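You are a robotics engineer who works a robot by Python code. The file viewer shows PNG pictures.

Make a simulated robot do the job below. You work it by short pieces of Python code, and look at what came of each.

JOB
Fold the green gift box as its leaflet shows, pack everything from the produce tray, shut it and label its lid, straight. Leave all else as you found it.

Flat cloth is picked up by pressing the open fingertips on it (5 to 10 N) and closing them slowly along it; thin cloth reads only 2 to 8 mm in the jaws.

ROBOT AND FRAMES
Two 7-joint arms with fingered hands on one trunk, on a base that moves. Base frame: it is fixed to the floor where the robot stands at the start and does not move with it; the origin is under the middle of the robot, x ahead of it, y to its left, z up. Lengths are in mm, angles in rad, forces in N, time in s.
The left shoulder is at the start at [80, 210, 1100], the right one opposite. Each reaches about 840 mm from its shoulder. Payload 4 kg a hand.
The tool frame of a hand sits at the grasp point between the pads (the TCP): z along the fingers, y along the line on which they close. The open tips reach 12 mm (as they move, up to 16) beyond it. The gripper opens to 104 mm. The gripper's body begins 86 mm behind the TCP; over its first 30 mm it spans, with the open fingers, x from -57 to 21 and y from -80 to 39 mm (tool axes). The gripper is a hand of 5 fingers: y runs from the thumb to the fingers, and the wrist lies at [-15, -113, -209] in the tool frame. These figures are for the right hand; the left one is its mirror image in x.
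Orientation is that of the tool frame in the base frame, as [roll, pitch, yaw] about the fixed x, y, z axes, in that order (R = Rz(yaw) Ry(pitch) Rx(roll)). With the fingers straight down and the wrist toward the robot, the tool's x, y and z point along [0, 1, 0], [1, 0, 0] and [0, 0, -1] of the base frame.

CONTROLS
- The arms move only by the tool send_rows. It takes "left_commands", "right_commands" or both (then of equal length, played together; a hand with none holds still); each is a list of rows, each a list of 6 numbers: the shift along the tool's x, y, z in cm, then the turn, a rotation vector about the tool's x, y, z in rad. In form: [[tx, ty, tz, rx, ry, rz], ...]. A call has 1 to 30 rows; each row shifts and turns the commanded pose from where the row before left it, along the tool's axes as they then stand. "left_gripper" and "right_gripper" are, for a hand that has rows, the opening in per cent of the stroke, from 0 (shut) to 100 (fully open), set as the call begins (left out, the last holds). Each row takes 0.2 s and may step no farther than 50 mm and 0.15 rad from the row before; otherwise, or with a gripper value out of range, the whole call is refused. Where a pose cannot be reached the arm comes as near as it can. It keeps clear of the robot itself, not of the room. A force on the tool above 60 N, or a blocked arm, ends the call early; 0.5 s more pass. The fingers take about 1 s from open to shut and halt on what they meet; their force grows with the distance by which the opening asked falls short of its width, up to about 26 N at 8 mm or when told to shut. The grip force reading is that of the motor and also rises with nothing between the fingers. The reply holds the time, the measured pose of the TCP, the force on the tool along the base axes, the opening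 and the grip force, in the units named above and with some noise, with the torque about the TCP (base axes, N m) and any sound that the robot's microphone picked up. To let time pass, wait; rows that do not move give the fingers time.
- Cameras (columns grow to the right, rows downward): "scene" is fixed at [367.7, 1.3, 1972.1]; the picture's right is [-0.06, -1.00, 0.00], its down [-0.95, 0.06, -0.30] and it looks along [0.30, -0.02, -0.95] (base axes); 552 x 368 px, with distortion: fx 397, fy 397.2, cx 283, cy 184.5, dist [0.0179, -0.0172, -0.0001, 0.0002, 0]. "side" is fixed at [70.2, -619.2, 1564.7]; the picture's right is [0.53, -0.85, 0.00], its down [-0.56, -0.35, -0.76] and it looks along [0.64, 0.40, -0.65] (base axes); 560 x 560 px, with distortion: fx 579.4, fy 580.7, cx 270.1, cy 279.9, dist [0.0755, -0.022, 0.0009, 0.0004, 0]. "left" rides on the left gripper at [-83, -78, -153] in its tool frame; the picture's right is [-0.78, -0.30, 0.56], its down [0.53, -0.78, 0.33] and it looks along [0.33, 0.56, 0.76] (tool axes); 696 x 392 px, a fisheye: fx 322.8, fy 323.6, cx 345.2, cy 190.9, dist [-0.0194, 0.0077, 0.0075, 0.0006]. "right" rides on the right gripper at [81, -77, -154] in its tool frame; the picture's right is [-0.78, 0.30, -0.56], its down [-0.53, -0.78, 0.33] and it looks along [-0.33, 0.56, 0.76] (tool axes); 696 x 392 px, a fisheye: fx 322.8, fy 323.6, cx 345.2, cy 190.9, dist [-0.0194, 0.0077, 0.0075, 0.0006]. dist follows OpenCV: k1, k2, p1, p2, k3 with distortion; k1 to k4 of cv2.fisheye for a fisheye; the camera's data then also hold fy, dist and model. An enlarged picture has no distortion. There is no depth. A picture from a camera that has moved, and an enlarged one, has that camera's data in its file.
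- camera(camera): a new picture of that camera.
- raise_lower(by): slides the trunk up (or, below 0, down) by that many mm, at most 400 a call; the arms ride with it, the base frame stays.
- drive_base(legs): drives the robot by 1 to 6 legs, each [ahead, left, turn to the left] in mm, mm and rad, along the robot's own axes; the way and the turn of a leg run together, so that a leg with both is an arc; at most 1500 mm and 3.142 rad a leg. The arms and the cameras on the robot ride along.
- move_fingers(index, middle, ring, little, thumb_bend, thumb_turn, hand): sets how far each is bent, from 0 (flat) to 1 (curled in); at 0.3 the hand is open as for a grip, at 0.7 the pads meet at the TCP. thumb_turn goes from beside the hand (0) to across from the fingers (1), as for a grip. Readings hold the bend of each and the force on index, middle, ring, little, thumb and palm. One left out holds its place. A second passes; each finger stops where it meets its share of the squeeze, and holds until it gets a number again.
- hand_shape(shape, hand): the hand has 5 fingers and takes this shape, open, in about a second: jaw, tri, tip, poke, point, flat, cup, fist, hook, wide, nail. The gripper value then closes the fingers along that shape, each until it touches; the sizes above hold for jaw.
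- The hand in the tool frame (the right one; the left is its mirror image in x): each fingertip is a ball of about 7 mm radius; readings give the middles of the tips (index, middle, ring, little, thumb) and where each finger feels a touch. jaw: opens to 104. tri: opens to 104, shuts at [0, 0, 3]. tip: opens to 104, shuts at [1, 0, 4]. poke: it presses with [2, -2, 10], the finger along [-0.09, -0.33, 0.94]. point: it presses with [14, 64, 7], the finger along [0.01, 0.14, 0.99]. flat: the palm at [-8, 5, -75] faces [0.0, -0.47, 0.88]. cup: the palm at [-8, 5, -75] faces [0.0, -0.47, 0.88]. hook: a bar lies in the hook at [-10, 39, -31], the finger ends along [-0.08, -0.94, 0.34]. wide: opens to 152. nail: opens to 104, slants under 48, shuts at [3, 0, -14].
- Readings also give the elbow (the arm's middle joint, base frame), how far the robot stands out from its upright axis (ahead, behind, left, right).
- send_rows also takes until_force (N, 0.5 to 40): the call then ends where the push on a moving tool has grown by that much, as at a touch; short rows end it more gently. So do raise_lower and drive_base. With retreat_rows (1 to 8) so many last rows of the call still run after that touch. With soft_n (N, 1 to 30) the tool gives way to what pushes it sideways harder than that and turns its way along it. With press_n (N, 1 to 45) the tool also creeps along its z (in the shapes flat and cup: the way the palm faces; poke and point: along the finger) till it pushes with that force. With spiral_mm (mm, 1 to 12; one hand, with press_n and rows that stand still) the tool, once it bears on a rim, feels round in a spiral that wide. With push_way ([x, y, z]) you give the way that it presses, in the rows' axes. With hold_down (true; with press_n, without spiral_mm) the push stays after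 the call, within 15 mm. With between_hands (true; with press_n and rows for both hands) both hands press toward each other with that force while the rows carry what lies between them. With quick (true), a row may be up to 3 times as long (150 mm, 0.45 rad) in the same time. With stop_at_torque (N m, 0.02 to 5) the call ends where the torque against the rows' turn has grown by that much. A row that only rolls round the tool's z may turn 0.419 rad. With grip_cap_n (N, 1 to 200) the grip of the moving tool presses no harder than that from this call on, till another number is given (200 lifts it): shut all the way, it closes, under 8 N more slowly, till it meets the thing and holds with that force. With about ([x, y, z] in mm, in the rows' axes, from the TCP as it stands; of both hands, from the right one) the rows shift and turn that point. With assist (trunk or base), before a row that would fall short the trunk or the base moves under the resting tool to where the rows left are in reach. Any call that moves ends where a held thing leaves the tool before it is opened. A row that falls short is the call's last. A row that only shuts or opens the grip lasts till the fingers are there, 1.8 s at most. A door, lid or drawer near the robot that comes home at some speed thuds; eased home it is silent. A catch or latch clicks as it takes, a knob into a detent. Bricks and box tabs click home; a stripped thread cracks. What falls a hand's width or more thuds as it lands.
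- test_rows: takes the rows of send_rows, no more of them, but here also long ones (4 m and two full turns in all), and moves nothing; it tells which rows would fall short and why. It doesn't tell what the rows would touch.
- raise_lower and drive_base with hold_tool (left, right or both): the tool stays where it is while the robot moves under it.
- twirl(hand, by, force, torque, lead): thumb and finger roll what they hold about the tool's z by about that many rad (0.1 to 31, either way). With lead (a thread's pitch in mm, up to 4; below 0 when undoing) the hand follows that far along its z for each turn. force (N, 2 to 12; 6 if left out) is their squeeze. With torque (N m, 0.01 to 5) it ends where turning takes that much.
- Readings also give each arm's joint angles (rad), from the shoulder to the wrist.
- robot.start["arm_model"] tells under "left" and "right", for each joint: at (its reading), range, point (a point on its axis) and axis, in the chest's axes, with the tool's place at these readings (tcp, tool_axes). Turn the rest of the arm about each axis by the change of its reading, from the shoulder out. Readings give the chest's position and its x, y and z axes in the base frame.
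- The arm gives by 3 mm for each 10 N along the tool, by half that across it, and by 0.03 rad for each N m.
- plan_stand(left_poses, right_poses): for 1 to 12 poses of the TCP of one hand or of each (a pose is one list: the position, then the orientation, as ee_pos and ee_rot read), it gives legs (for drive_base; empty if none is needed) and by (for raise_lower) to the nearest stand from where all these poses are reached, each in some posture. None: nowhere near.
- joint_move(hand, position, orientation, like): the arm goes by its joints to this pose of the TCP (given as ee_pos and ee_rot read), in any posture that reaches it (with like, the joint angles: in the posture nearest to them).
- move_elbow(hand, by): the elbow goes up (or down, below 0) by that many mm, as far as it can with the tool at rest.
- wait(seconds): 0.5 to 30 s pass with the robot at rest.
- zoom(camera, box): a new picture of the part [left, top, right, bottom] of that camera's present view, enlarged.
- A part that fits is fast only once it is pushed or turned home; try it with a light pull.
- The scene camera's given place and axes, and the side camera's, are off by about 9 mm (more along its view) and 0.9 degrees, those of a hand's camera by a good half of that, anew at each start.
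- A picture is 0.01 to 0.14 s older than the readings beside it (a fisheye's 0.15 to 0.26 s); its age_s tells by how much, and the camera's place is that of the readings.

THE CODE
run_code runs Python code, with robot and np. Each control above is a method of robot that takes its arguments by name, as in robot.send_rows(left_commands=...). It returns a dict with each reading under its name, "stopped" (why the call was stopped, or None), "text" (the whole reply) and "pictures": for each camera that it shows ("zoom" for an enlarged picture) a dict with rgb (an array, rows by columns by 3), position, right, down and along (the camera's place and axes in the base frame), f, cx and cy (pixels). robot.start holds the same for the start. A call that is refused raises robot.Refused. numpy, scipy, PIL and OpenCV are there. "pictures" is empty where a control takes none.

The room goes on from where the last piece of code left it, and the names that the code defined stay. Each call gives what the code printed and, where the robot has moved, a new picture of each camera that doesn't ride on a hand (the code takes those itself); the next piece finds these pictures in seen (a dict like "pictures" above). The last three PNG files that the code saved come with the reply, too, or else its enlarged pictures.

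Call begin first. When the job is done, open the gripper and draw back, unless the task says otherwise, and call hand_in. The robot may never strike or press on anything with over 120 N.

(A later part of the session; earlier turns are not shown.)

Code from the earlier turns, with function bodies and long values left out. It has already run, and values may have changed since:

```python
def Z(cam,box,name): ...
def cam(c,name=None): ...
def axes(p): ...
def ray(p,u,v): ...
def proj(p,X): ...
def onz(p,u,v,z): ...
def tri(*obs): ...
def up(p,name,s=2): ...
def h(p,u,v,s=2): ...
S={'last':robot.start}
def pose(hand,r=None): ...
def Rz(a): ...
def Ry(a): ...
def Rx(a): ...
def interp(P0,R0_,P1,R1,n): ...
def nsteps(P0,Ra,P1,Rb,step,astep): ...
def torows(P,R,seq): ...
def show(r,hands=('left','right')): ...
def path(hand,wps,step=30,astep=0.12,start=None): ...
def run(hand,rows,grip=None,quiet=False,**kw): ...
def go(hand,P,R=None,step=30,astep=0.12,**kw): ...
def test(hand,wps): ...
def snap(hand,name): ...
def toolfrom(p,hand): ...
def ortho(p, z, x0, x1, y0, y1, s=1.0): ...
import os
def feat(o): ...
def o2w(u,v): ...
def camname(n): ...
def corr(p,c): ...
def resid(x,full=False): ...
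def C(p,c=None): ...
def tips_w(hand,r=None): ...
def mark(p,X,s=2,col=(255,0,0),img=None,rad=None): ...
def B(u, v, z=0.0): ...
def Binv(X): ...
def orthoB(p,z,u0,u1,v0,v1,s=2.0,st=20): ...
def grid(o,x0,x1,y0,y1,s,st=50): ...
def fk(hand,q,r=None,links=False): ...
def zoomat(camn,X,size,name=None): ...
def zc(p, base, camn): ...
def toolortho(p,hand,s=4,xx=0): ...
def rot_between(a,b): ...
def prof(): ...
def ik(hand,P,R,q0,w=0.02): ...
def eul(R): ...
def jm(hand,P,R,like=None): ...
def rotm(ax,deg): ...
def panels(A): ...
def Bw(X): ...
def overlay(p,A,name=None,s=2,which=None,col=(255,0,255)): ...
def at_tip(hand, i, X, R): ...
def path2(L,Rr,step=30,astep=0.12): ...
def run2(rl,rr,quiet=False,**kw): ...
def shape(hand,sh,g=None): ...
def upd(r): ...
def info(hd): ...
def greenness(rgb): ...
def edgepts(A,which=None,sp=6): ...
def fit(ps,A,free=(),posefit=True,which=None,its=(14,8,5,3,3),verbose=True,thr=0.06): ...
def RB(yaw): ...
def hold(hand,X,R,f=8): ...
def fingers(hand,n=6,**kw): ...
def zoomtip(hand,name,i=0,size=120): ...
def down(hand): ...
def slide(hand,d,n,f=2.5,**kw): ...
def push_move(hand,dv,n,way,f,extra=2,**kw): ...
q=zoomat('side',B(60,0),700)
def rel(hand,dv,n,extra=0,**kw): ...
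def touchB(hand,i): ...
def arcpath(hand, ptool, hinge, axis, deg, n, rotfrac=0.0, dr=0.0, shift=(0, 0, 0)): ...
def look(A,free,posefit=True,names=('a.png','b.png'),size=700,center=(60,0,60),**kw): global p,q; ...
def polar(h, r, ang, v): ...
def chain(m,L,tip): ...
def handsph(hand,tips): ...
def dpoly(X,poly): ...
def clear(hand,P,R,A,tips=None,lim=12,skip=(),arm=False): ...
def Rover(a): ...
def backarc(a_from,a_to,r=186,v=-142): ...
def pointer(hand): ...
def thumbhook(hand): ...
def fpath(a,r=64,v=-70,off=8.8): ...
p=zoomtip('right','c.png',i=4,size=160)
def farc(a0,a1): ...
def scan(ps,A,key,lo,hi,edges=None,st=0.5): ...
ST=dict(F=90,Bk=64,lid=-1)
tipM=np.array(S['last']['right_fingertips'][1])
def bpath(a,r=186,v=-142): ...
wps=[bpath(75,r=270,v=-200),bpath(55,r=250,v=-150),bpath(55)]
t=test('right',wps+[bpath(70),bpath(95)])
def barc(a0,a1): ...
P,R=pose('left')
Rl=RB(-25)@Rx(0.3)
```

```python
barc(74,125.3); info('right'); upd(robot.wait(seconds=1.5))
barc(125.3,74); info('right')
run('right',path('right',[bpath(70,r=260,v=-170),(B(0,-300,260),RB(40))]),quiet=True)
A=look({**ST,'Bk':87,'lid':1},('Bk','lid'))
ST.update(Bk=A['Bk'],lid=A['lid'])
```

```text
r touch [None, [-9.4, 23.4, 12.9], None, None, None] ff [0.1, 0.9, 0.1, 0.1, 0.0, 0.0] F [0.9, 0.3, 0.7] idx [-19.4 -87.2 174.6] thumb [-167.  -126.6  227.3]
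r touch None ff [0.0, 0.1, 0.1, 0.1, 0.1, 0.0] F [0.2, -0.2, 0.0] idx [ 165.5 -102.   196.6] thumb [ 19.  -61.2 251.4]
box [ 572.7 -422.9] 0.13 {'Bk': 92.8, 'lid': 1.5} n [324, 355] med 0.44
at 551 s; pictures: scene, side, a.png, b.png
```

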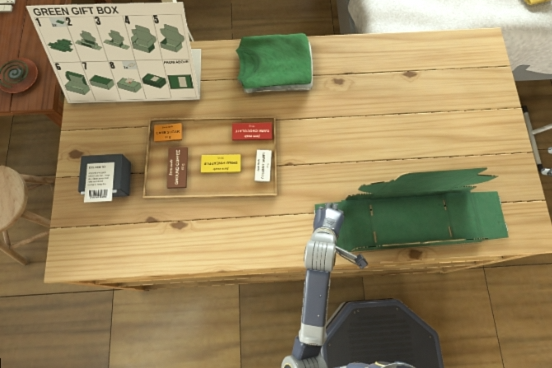

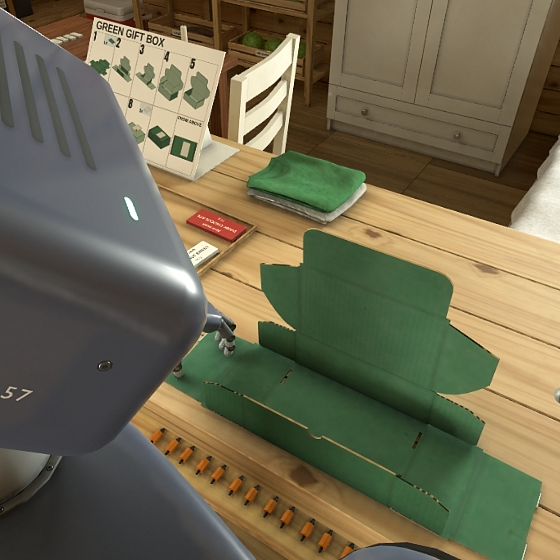

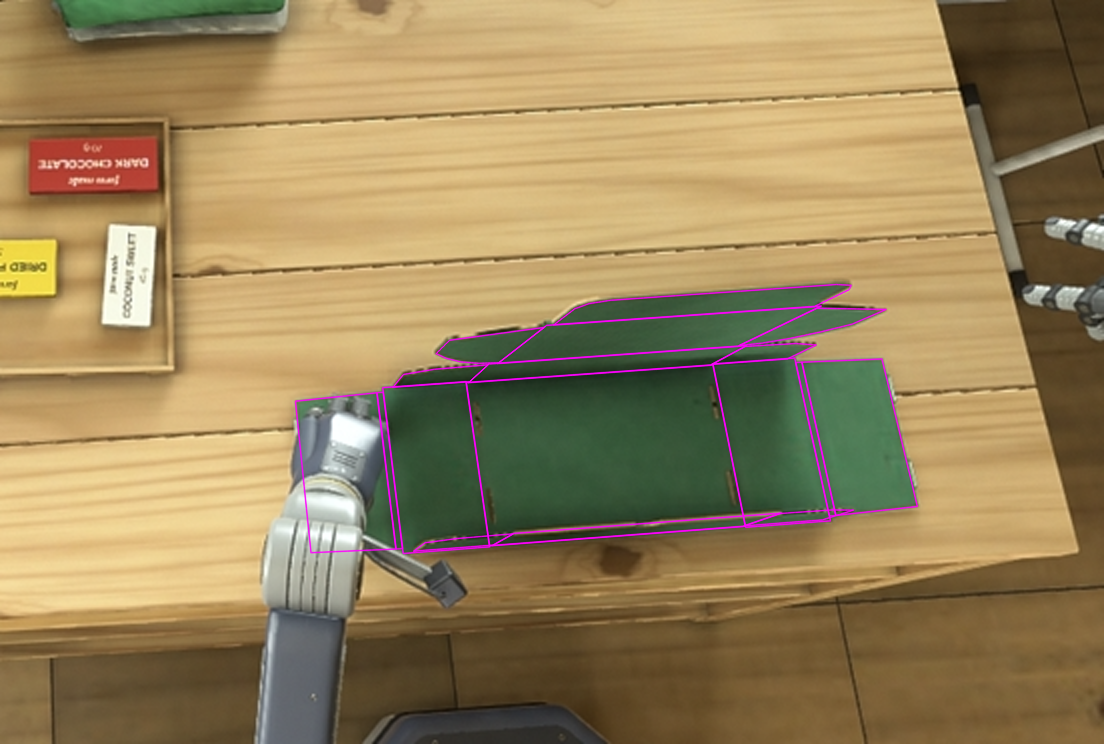

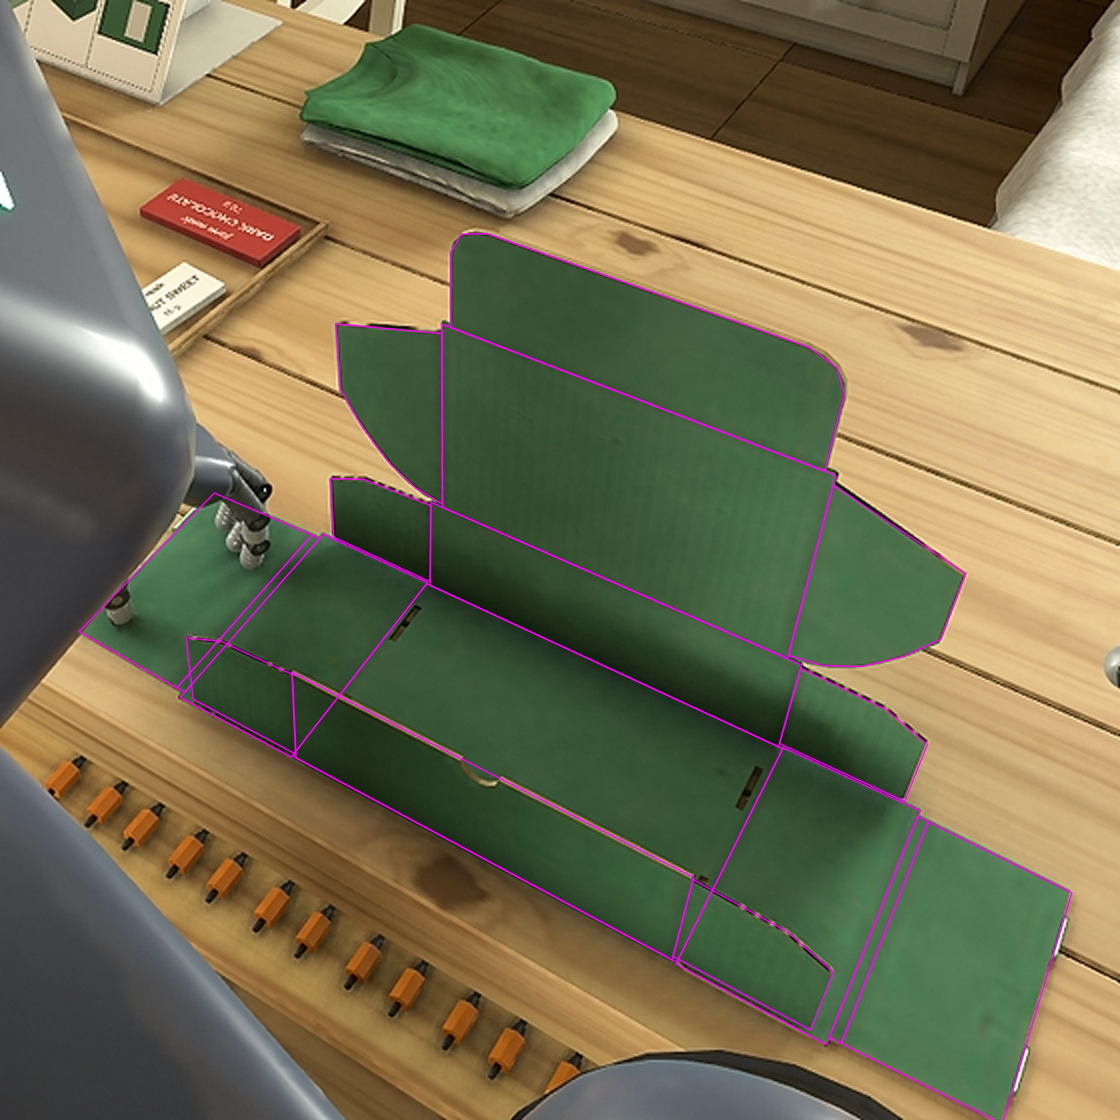

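```python
pointer('right'); tipI=np.array(S['last']['right_fingertips'][0])
Rr=RB(35)@Rx(-10)
def bp(a,r=130,v=-50): return (polar(0,r,a,v)-Rr@tipI,Rr)
run('right',path('right',[bp(118,r=170,v=-150),bp(108)]),quiet=True)
run('right',path('right',[bp(a) for a in np.linspace(108,89,8)],step=4)+[[0]*6]*2,quiet=True); info('right')
run('right',path('right',[bp(110),bp(118,r=170,v=-200)],step=15),quiet=True)
A=look({**ST,'Bk':86,'lid':1},('Bk','lid'),names=('a.png','a.png')); ST.update(Bk=A['Bk'],lid=A['lid'])
def eartip(key,a,r=60,w=42,off=8.3):
    s=1 if key[-1]=='L' else -1; g=-1 if key[1]=='F' else 1; t=np.radians(a)
    du=-g*(r*np.sin(t)-off*np.cos(t)); dv=s*(r*np.cos(t)+off*np.sin(t))
    wall=ST['F'] if g<0 else ST['Bk']
    return B(g*(76.5+w*np.cos(np.radians(wall)))+du,s*115.5+dv,w)
def earpose(key,a,yaw,pitch,tip,**kw):
    s=1 if key[-1]=='L' else -1
    R=RB(-s*yaw)@Rx(pitch); return eartip(key,a,**kw)-R@tip,R
def worst(c,ign): 
    c={k:v for k,v in c.items() if not any(k.startswith(i) for i in ign)}
    return (min(c.values()) if c else 25),c
for key,extra in (('eBR',{}),('eFR',{'eBR':90})):
  for a in (-10,15,45,70,90,110,130):
    row=[]
    for yaw in (20,45,70,90,110):
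        for pitch in (10,30,45):
            c=clear('right',*earpose(key,a,yaw,pitch,tipI),{**ST,**extra,key:max(a,0)},lim=25)
            row.append(worst(c,('index3-'+key,'index2-'+key))[0] if c.get('index2-'+key,9)>-5 else -9)
    print(key,a,np.array(row).reshape(5,3).tolist())
```

```text
0 [[12.0, 96.0, -24.4], [-10.1, -7.0, -56.9], [-25.4, -9.1, -61.9], [-37.2, -9.5, -67.2], [17.9, 30.9, -27.7]] [0.0, 1.0, 1.0, 1.0, 0.99, 0.87]
r touch None ff [0.1, 0.1, 0.0, 0.1, 0.1, 0.0] F [0.4, -0.2, 0.7] idx [ 78.4 -50.4 130.9] thumb [ 22.1 -82.8 122.5]
box [ 572.7 -422.8] 0.13 {'Bk': 84.4, 'lid': 0.9} n [348, 324] med 0.43
eBR -10 [[4, 10, -10], [8, 11, -7], [12, 12, -2], [15, 12, 1], [19, 13, 3]]
eBR 15 [[-9, 6, 7], [-9, 7, 4], [10, 7, 2], [12, 7, -9], [14, 8, -9]]
eBR 45 [[-9, 5, 3], [8, 6, 1], [12, 6, -9], [14, 7, -9], [16, -2, -9]]
eBR 70 [[-5, 5, 1], [11, 6, -9], [15, 6, -9], [16, -5, -9], [9, -13, -9]]
eBR 90 [[-11, 6, 0], [9, 7, -9], [17, 7, -9], [11, -3, -9], [-7, -20, -9]]
eBR 110 [[-10, 7, -9], [6, 8, -9], [18, 8, -9], [-3, -3, -9], [-13, -20, -9]]
eBR 130 [[-7, 9, -9], [10, 9, -9], [11, 3, -9], [-13, -11, -9], [-15, -23, -15]]
eFR -10 [[25, 16, 6], [25, 16, 7], [21, 15, 9], [17, 15, 12], [13, 14, 14]]
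eFR 15 [[19, 9, -9], [19, 10, -9], [17, 10, -9], [14, 9, 3], [12, 9, 5]]
eFR 45 [[16, 8, -9], [19, 9, -9], [19, 10, -9], [18, 10, -9], [15, 10, 3]]
eFR 70 [[11, 7, -9], [16, 8, -9], [19, 9, -9], [19, 9, -9], [18, 10, -9]]
eFR 90 [[6, 7, 9], [12, 8, -9], [16, 9, -9], [17, 9, -9], [13, 9, -9]]
eFR 110 [[-4, -6, 6], [7, 7, 9], [13, 8, -9], [16, 9, -9], [5, 9, -9]]
eFR 130 [[-9, -7, 5], [0, -3, 7], [8, 7, 9], [13, 8, -9], [6, 9, -9]]
at 568 s; pictures: scene, side, a.png
```

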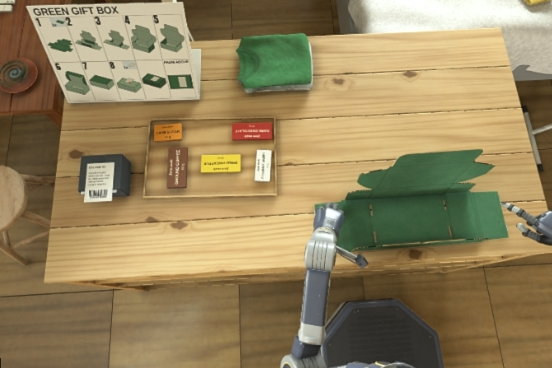

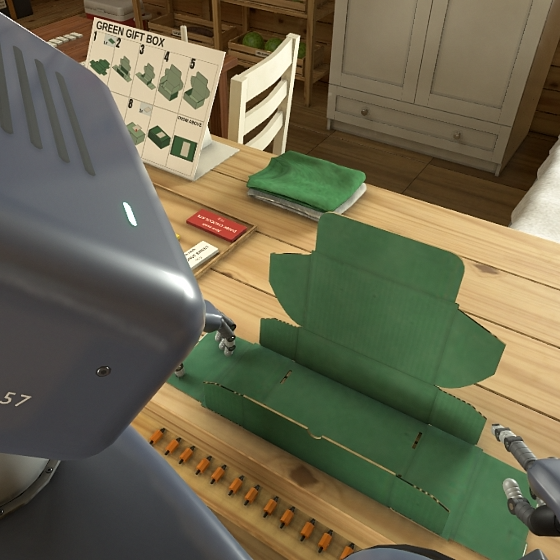

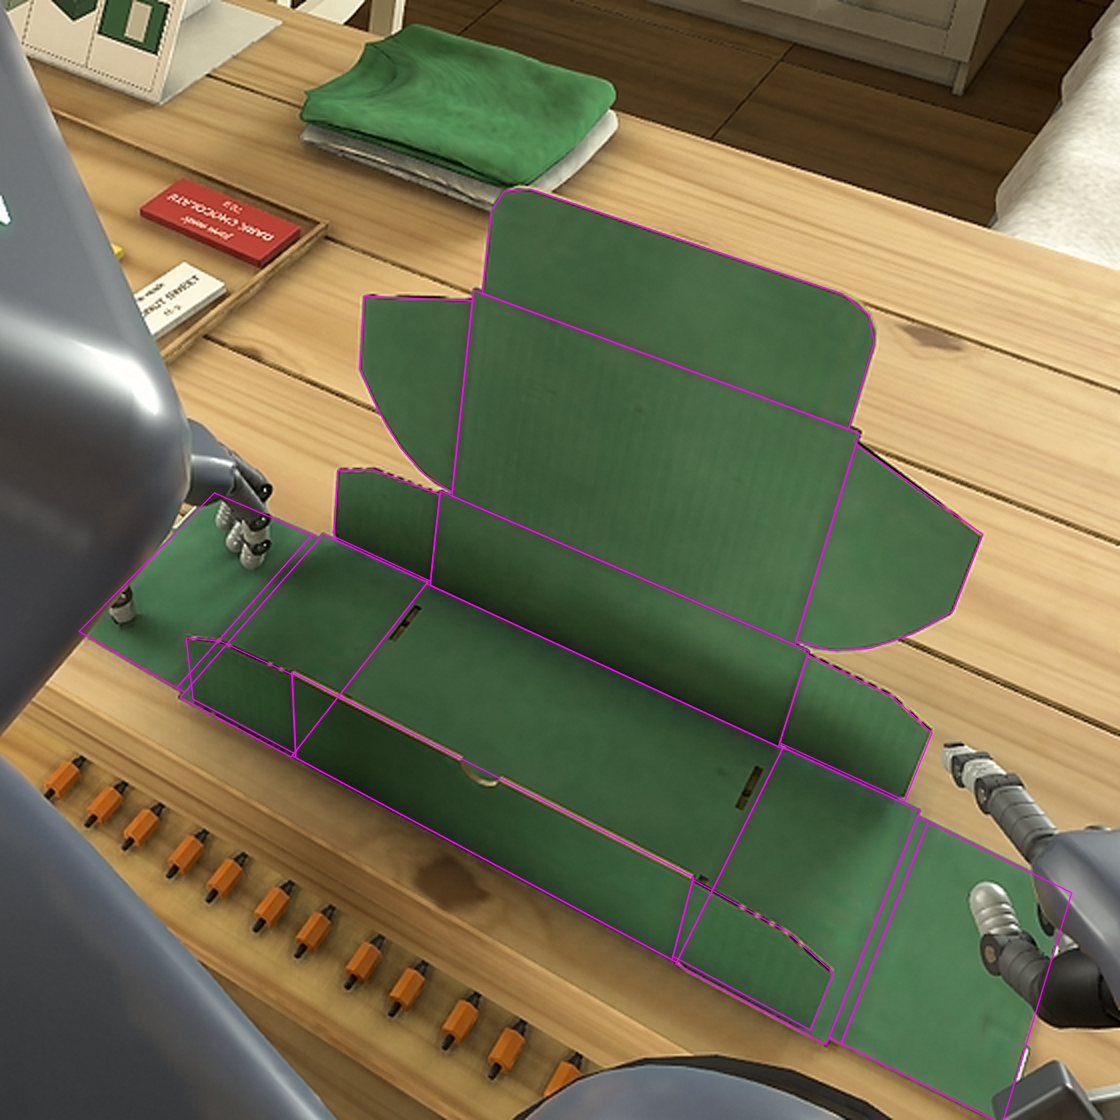

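```python
P,R=pose('left'); go('left',P+[0,0,100],R,quiet=True)
Rl=RB(-80)@Rx(0.3)
go('left',B(-15,55,113),Rl,quiet=True)
hold('left',B(-15,55,2),Rl,f=12)
def ep(key,a,**kw):
    if key[1]=='B': yaw=np.interp(a,[0,60,130],[85,72,65])
    else: yaw=np.interp(a,[0,60,130],[45,65,88])
    return earpose(key,a,yaw,10,tipI if key[-1]=='R' else tipIL,**kw)
def earc(key,a0,a1,**kw):
    hd='right' if key[-1]=='R' else 'left'
    n=max(1,int(abs(a1-a0)/5)); return run(hd,path(hd,[ep(key,a,**kw) for a in np.linspace(a0,a1,n+1)[1:]],step=10),quiet=True)
P0,R_=ep('eBR',-12)
wps=[(P0+[0,-50,60],R_),(P0+[0,-50,0],R_),(P0,R_)]
t=test('right',wps+[ep('eBR',a) for a in (45,90,130)])
if 'every row' in t['text']:
    run('right',path('right',wps),quiet=True); info('right')
    earc('eBR',-12,45); info('right')
    earc('eBR',45,90); info('right')
    A=look({**ST,'eBR':88},(),size=480,center=(20,-80,50)); print(scan([p,q],A,'eBR',50,140))
```

```text
l touch [None, [8.7, 44.0, 12.0], None, None, [-4.1, -49.9, 11.1]] ff [0.1, 7.7, 0.0, 0.1, 3.8, 0.1] F [0.2, -2.3, 11.5] idx [-14.6  10.2  11.5] thumb [-24.1  98.   11.9]
every row is in reach
right fingertips at the last pose, as now bent (base frame): [[602.0, -505.0, 863.0], [581.0, -601.0, 912.0], [594.0, -609.0, 917.0], [605.0, -614.0, 923.0], [569.0, -560.0, 876.0]]
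r touch None ff [0.0, 0.0, 0.0, 0.0, 0.0, 0.1] F [-0.3, 0.7, 0.4] idx [ 102.7 -170.9   39.7] thumb [  91.3 -233.6   54.7]
r touch [[14.3, 108.9, -31.7], None, None, None, None] ff [2.1, 0.0, 0.1, 0.1, 0.0, 0.1] F [3.0, -0.3, -0.1] idx [  48.5 -158.8   50. ] thumb [  21.7 -224.1   58.2]
r touch [[7.0, 110.6, -36.4], None, None, None, None] ff [1.0, 0.1, 0.0, 0.0, 0.0, 0.0] F [0.0, -0.5, 0.1] idx [  29.3 -118.4   49.9] thumb [  -9.2 -181.5   55.3]
box [ 571.2 -422.6] 0.03 {} n [224, 200] med 0.64
[(92.0, 0.083), (86.5, 0.106)]
at 588 s; pictures: scene, side, a.png, b.png
```

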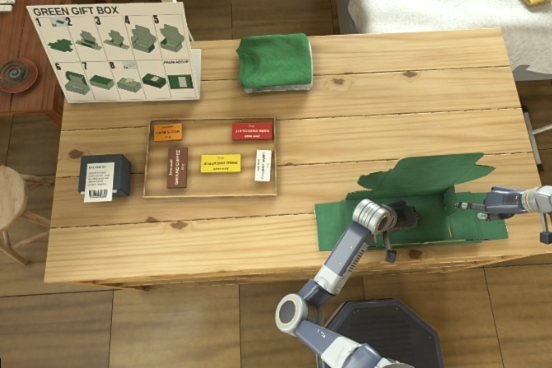

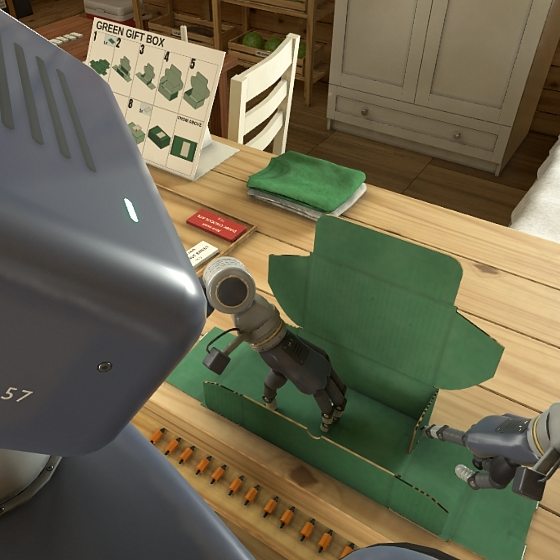

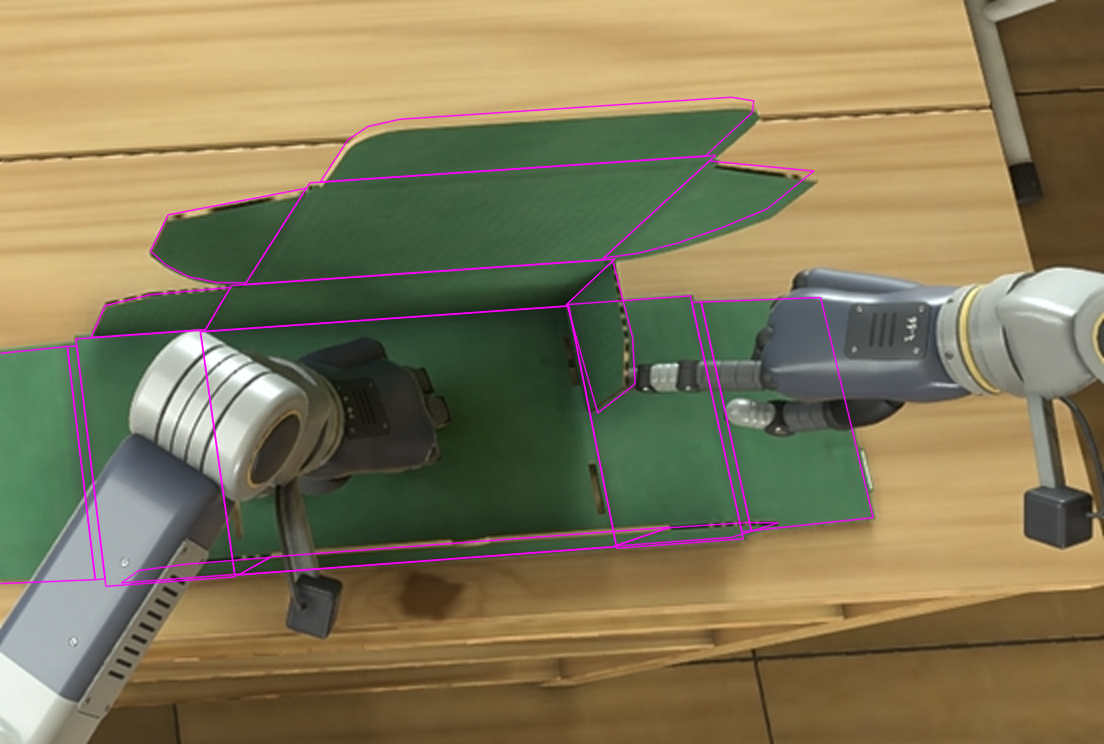

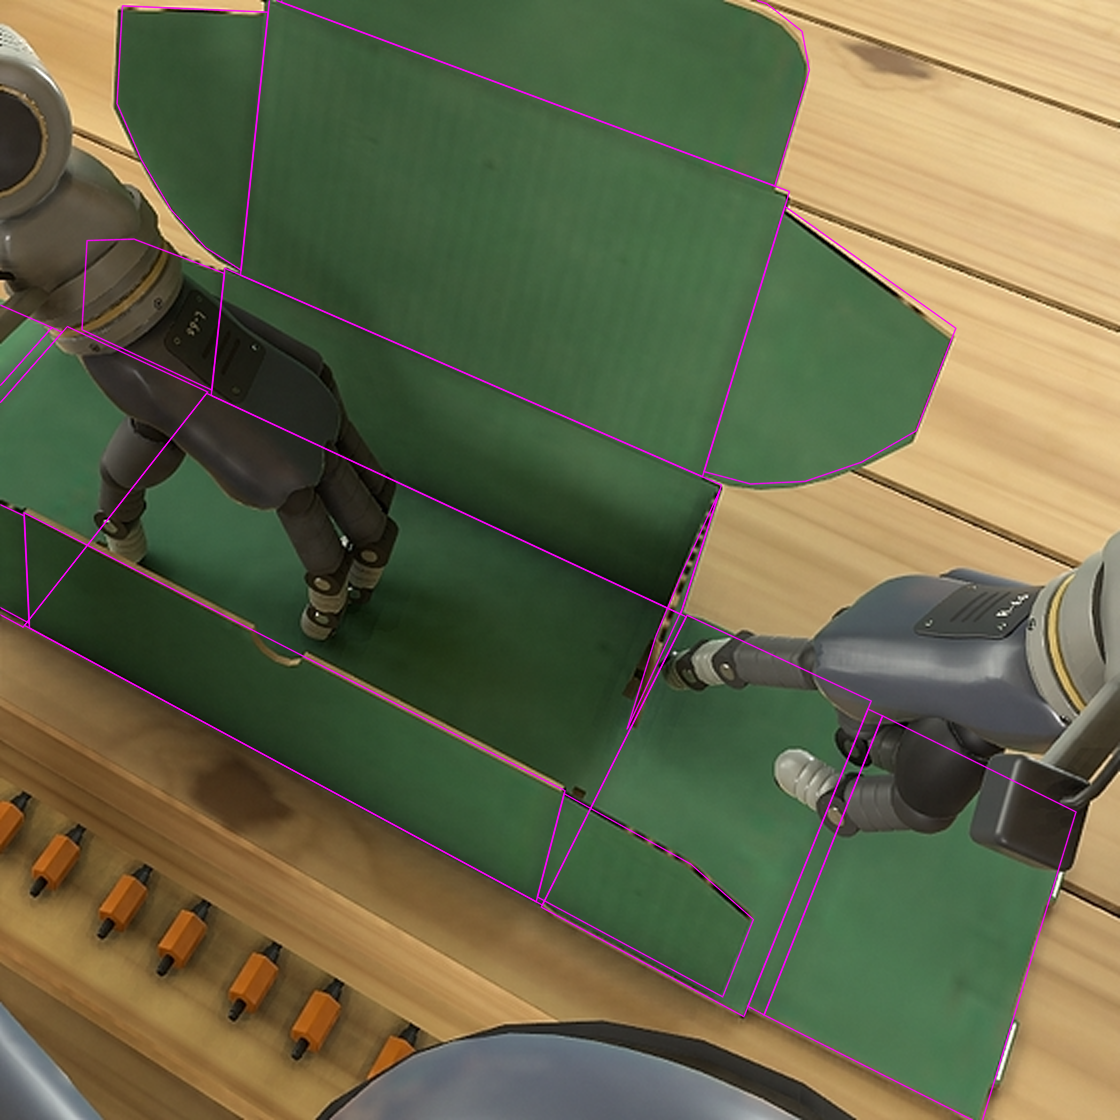

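```python
print(S['last']['right_fingertips'][0])
earc('eBR',90,120); info('right')
A=look({**ST,'eBR':122},(),posefit=False,size=400,center=(20,-80,50),names=('c.png','c.png')); print(scan([p,q],A,'eBR',50,150))
earc('eBR',120,60); info('right'); upd(robot.wait(seconds=1))
A=look({**ST,'eBR':85},('Bk',),size=560,center=(20,-40,80)); print(scan([p,q],A,'eBR',50,140))
```

```text
[4.2, 103.4, -34.7]
r touch [[-0.6, 103.4, -21.8], None, None, None, None] ff [0.8, 0.0, 0.0, 0.0, 0.0, 0.1] F [-1.7, -1.4, -0.3] idx [ 31.4 -96.2  41.4] thumb [  -6.6 -147.2   57.2]
[(124.5, 0.089), (122.0, 0.111)]
r touch None ff [0.1, 0.0, 0.1, 0.0, 0.1, 0.1] F [-0.7, -0.2, -0.2] idx [  31.5 -153.7   43.3] thumb [   6.2 -212.3   57.3]
box [ 571.9 -422.6] -0.22 {'Bk': 81.0} n [348, 330] med 0.42
[(89.5, 0.083), (90.5, 0.12)]
at 598 s; pictures: scene, side, c.png, a.png, b.png
```

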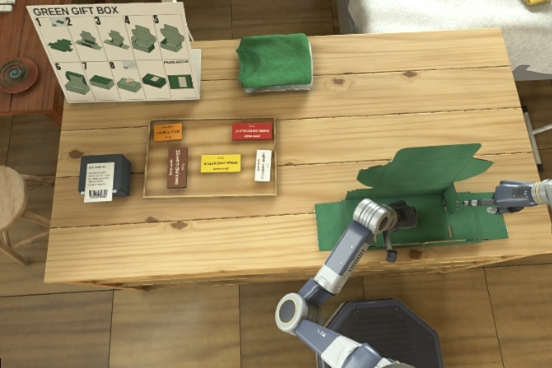

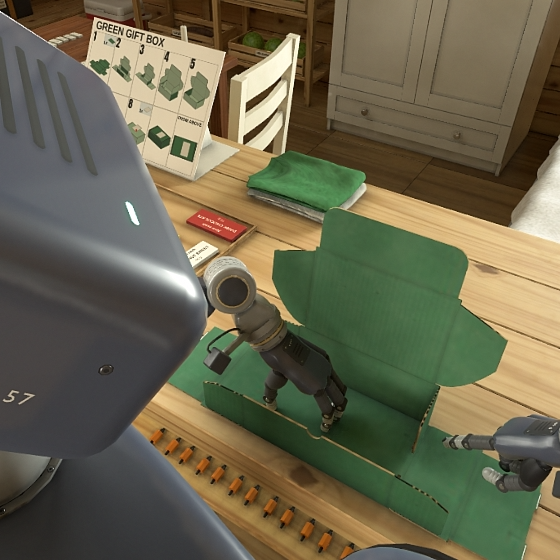

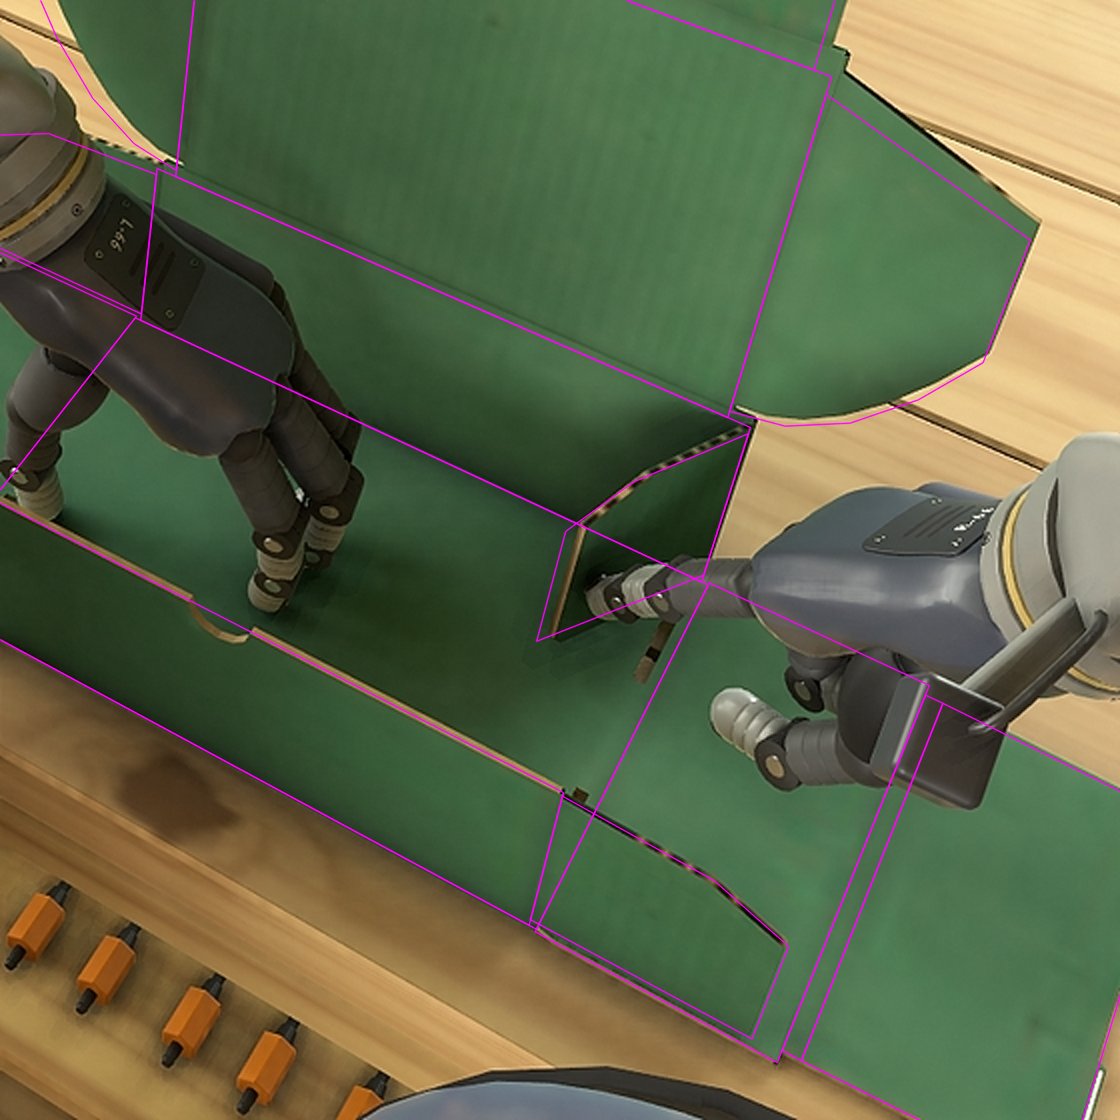

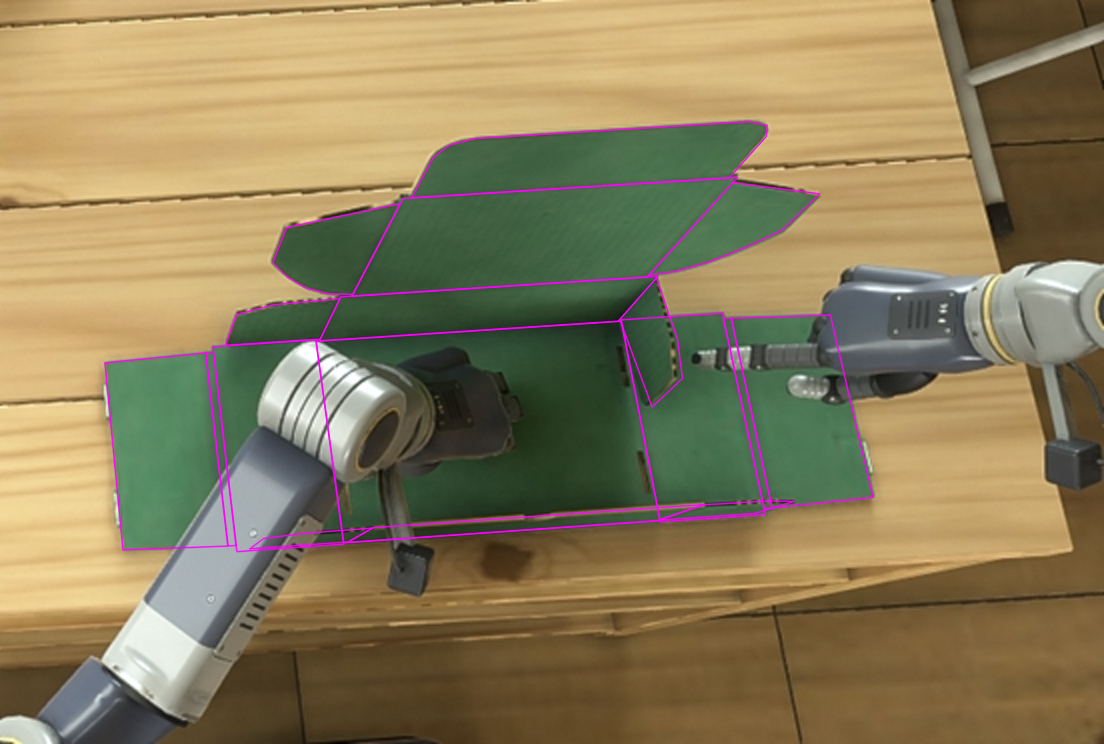

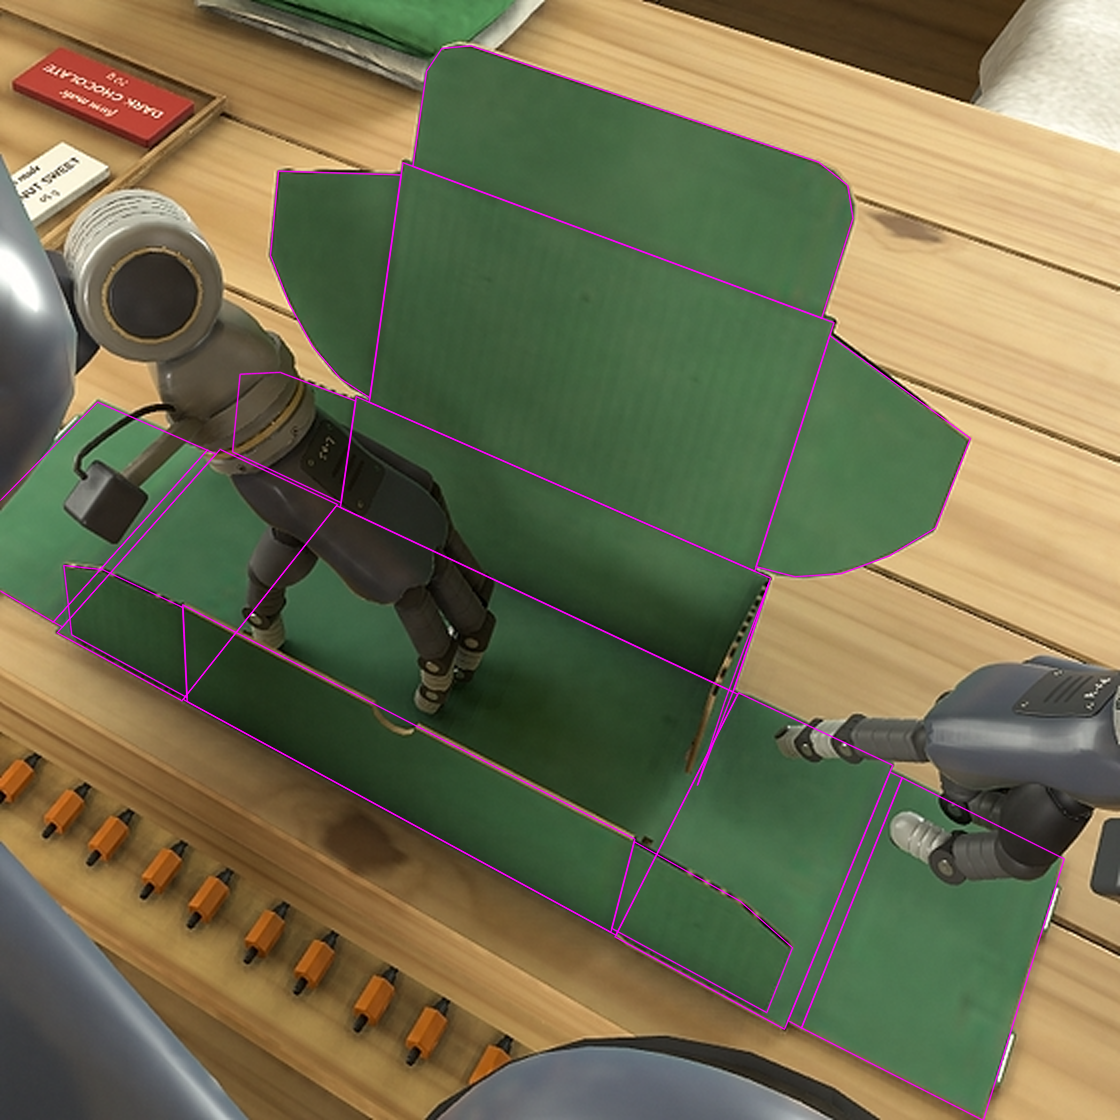

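```python
ST.update(Bk=81,eBR=90)
P,R=pose('right')
P0,R_=ep('eFR',-14)
wps=[(P+[0,-40,90],R),(P0+[-10,-10,100],R_),(P0,R_)]
t=test('right',wps+[ep('eFR',a) for a in (45,90,130)])
for a in (-14,20,50,80,100,125): print(a,clear('right',*ep('eFR',a),{**ST,'eFR':max(a,0)},lim=10))
if 'every row' in t['text']:
    run('right',path('right',wps),quiet=True); info('right')
    earc('eFR',-14,45); info('right')
    earc('eFR',45,120); info('right')
    A=look({**ST,'eFR':120},(),posefit=False,size=400,center=(-20,-80,50),names=('c.png','c.png')); print(scan([p,q],A,'eFR',50,150),scan([p,q],A,'F',60,120))
    earc('eFR',120,60); info('right'); upd(robot.wait(seconds=1))
    A=look({**ST,'eFR':88},(),size=500,center=(0,-60,60)); print(scan([p,q],A,'eFR',50,140),scan([p,q],A,'F',60,120))
```

```text
every row is in reach
right fingertips at the last pose, as now bent (base frame): [[547.0, -506.0, 863.0], [566.0, -602.0, 912.0], [581.0, -604.0, 918.0], [593.0, -605.0, 923.0], [539.0, -569.0, 876.0]]
-14 {}
20 {'index2-eFR': 3, 'index3-eFR': 0}
50 {'index2-eFR': 3, 'index3-eFR': 0}
80 {'index2-eFR': 3, 'index3-eFR': 0}
100 {'index2-eFR': 3, 'index3-eFR': 0}
125 {'index2-eFR': 2, 'index3-eFR': 0}
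r touch None ff [0.0, 0.0, 0.0, 0.0, 0.0, 0.0] F [0.0, 0.3, 0.1] idx [ -98.2 -171.9   46.5] thumb [-147.1 -213.    60.2]
r touch [[8.4, 107.4, -29.0], None, None, None, None] ff [0.6, 0.0, 0.0, 0.0, 0.1, 0.0] F [-0.8, 0.2, 0.8] idx [ -34.4 -158.4   40.8] thumb [ -73.8 -214.6   52.1]
r touch [[7.1, 104.4, -22.7], None, None, None, None] ff [0.8, 0.0, 0.0, 0.0, 0.1, 0.1] F [0.8, -0.6, 1.5] idx [-15.1 -95.7  42.3] thumb [ -35.5 -157.2   56.2]
[(128.0, 0.046), (127.0, 0.073)] [(85.5, 0.019), (81.0, 0.129)]
r touch None ff [0.0, 0.0, 0.1, 0.0, 0.0, 0.0] F [0.1, 0.1, -0.5] idx [ -26.4 -153.4   42.1] thumb [ -60.3 -208.8   55.7]
box [ 571.9 -422.6] -0.09 {} n [304, 267] med 0.5
[(75.0, 0.041), (79.0, 0.124)] [(85.5, 0.014), (80.5, 0.139)]
at 612 s; pictures: scene, side, c.png, a.png, b.png
```

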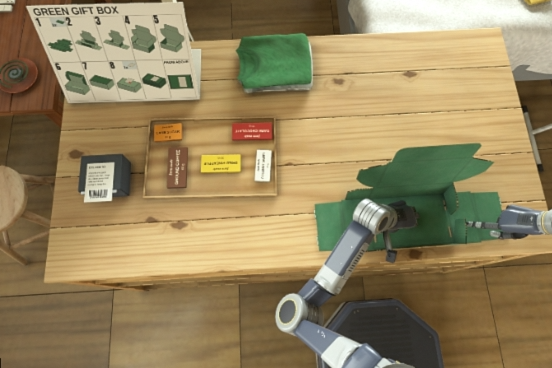

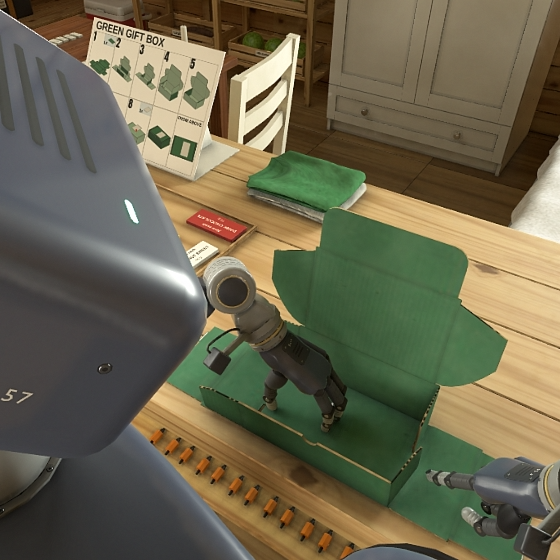

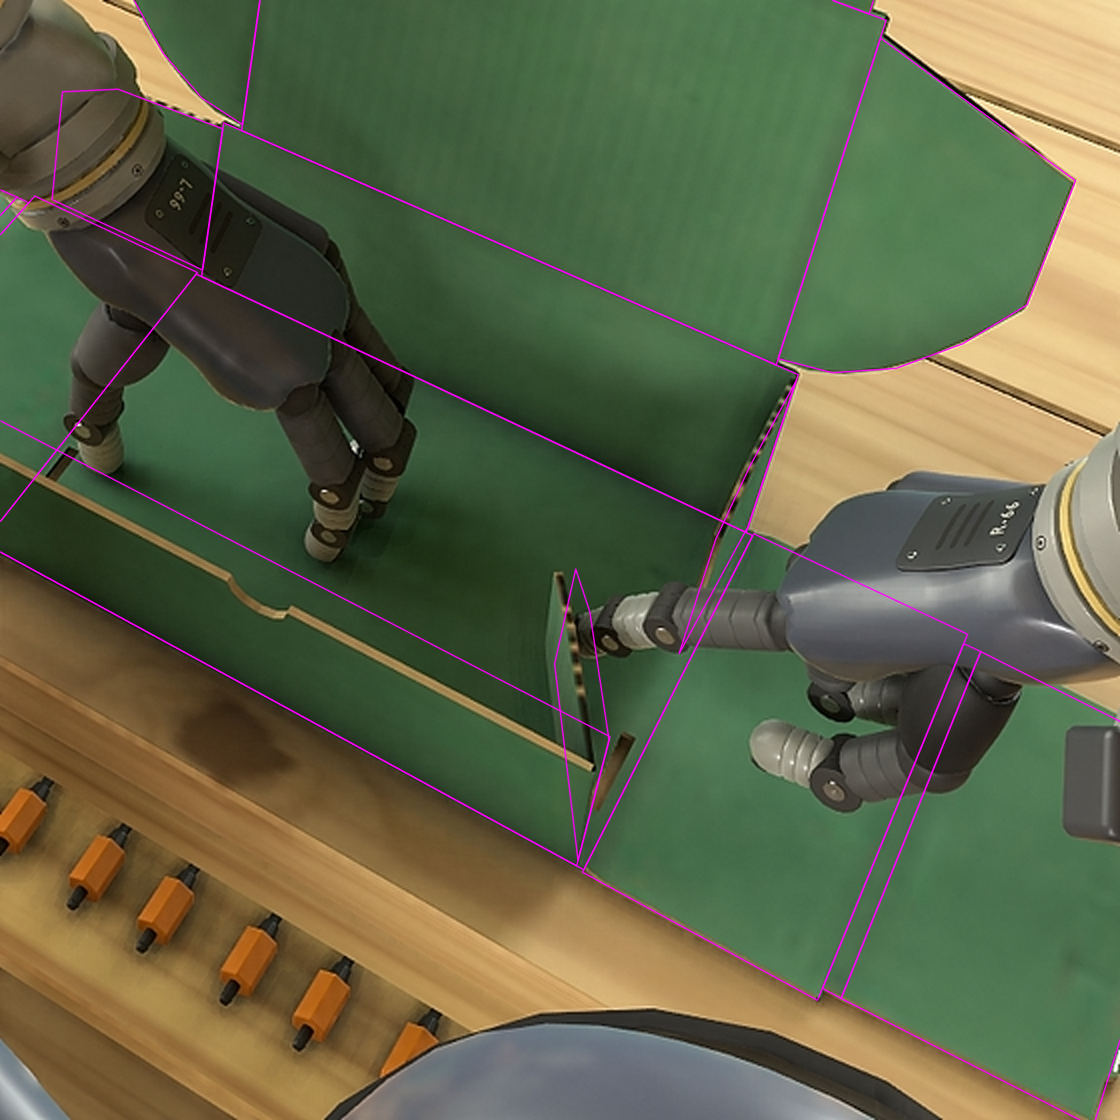

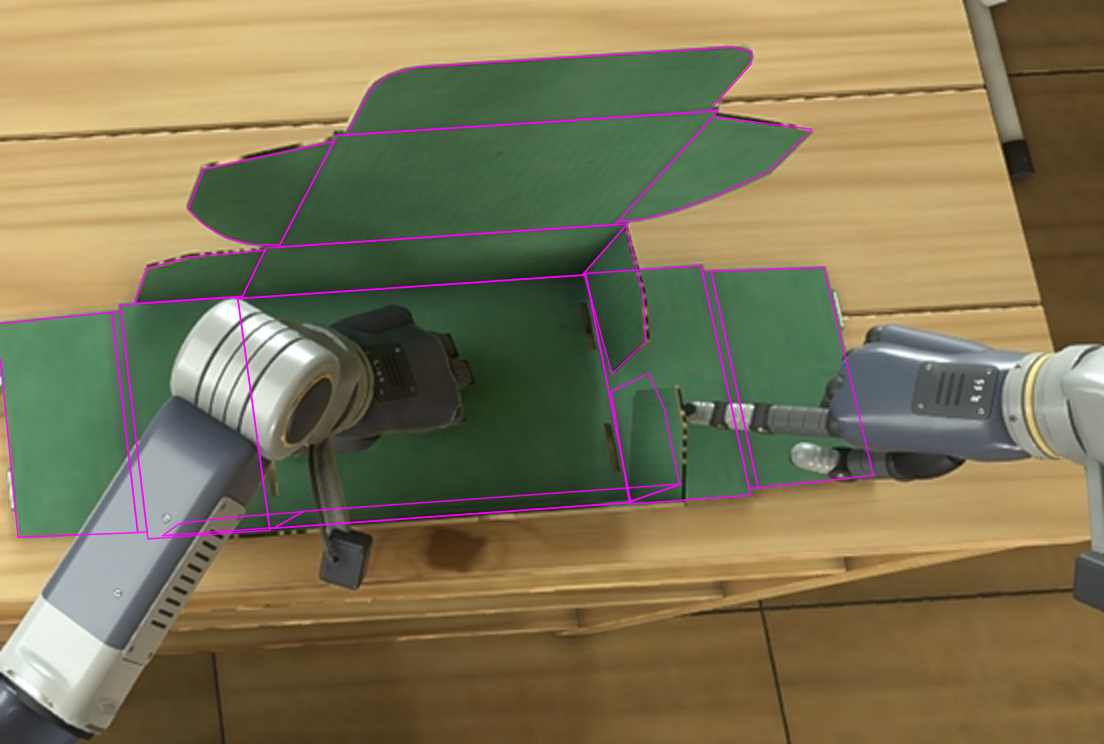

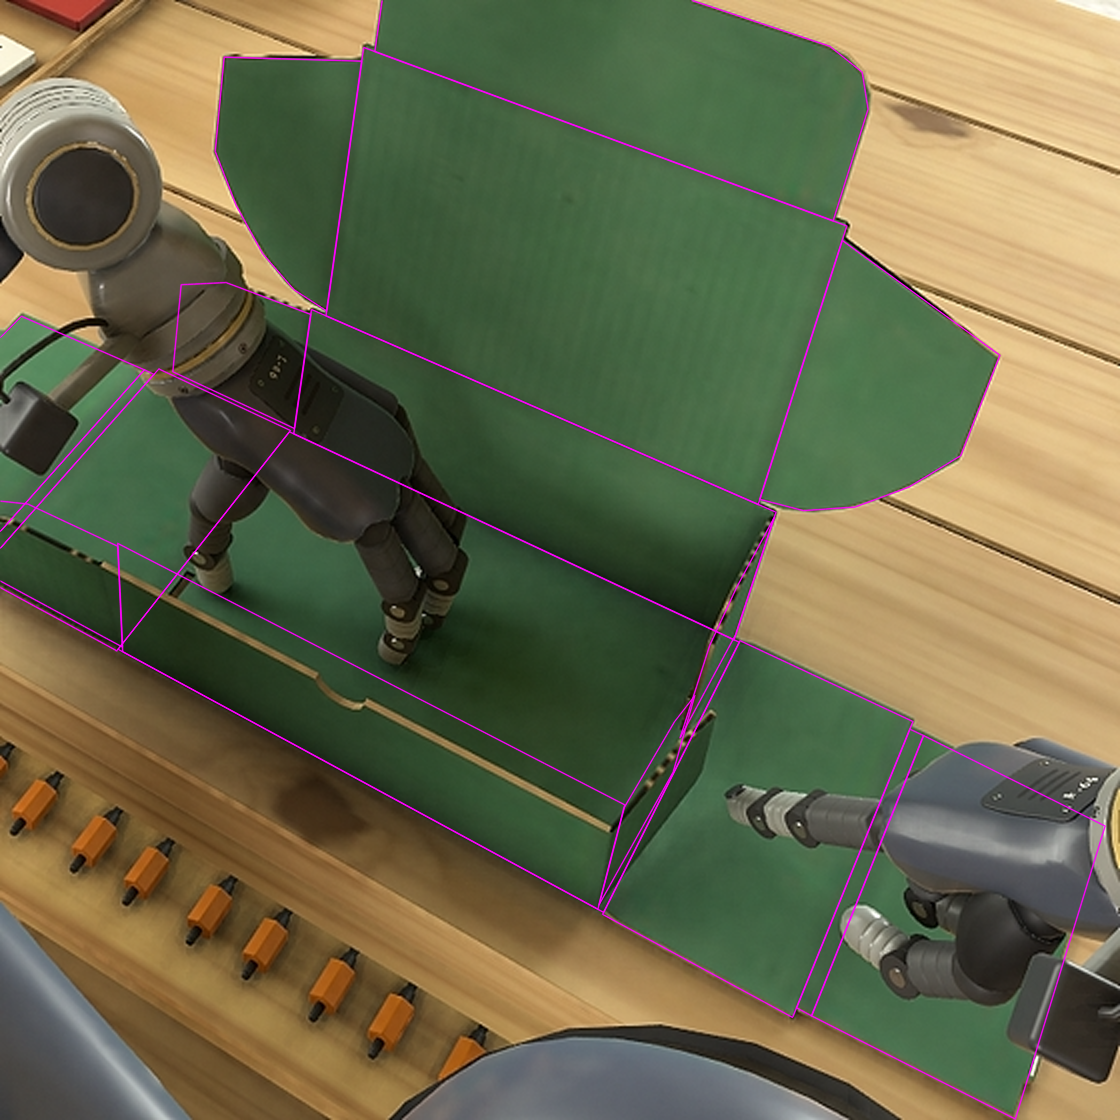

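```python
ST['F']=80.5
print(scan([p,q],ST,'eFR',50,140))
earc('eFR',60,130,w=38); info('right')
A=look({**ST,'eFR':130},(),posefit=False,size=400,center=(-20,-80,50),names=('c.png','c.png')); print(scan([p,q],A,'eFR',50,150),scan([p,q],A,'F',60,120))
earc('eFR',130,60,w=38); info('right'); upd(robot.wait(seconds=1))
A=look({**ST,'eFR':88},(),size=500,center=(0,-60,60)); print(scan([p,q],A,'eFR',50,140),scan([p,q],A,'F',60,120)); os.remove('c.png')
```

```text
[(79.5, 0.056), (80.0, 0.13)]
r touch [[18.8, 107.7, -30.0], None, None, None, None] ff [1.0, 0.0, 0.1, 0.1, 0.0, 0.0] F [-0.1, -0.6, 0.8] idx [-32.7 -79.3  42.6] thumb [ -39.5 -146.7   53.5]
[(136.5, 0.083), (136.5, 0.124)] [(85.5, 0.02), (81.0, 0.128)]
r touch None ff [0.0, 0.0, 0.0, 0.0, 0.1, 0.0] F [0.6, -0.8, -0.6] idx [ -34.  -149.8   40.1] thumb [ -67.3 -205.5   54.1]
box [ 572.2 -422.6] -0.05 {} n [287, 274] med 0.56
[(91.5, 0.068), (92.5, 0.131)] [(85.5, 0.018), (79.5, 0.14)]
at 620 s; pictures: scene, side, a.png, b.png
```

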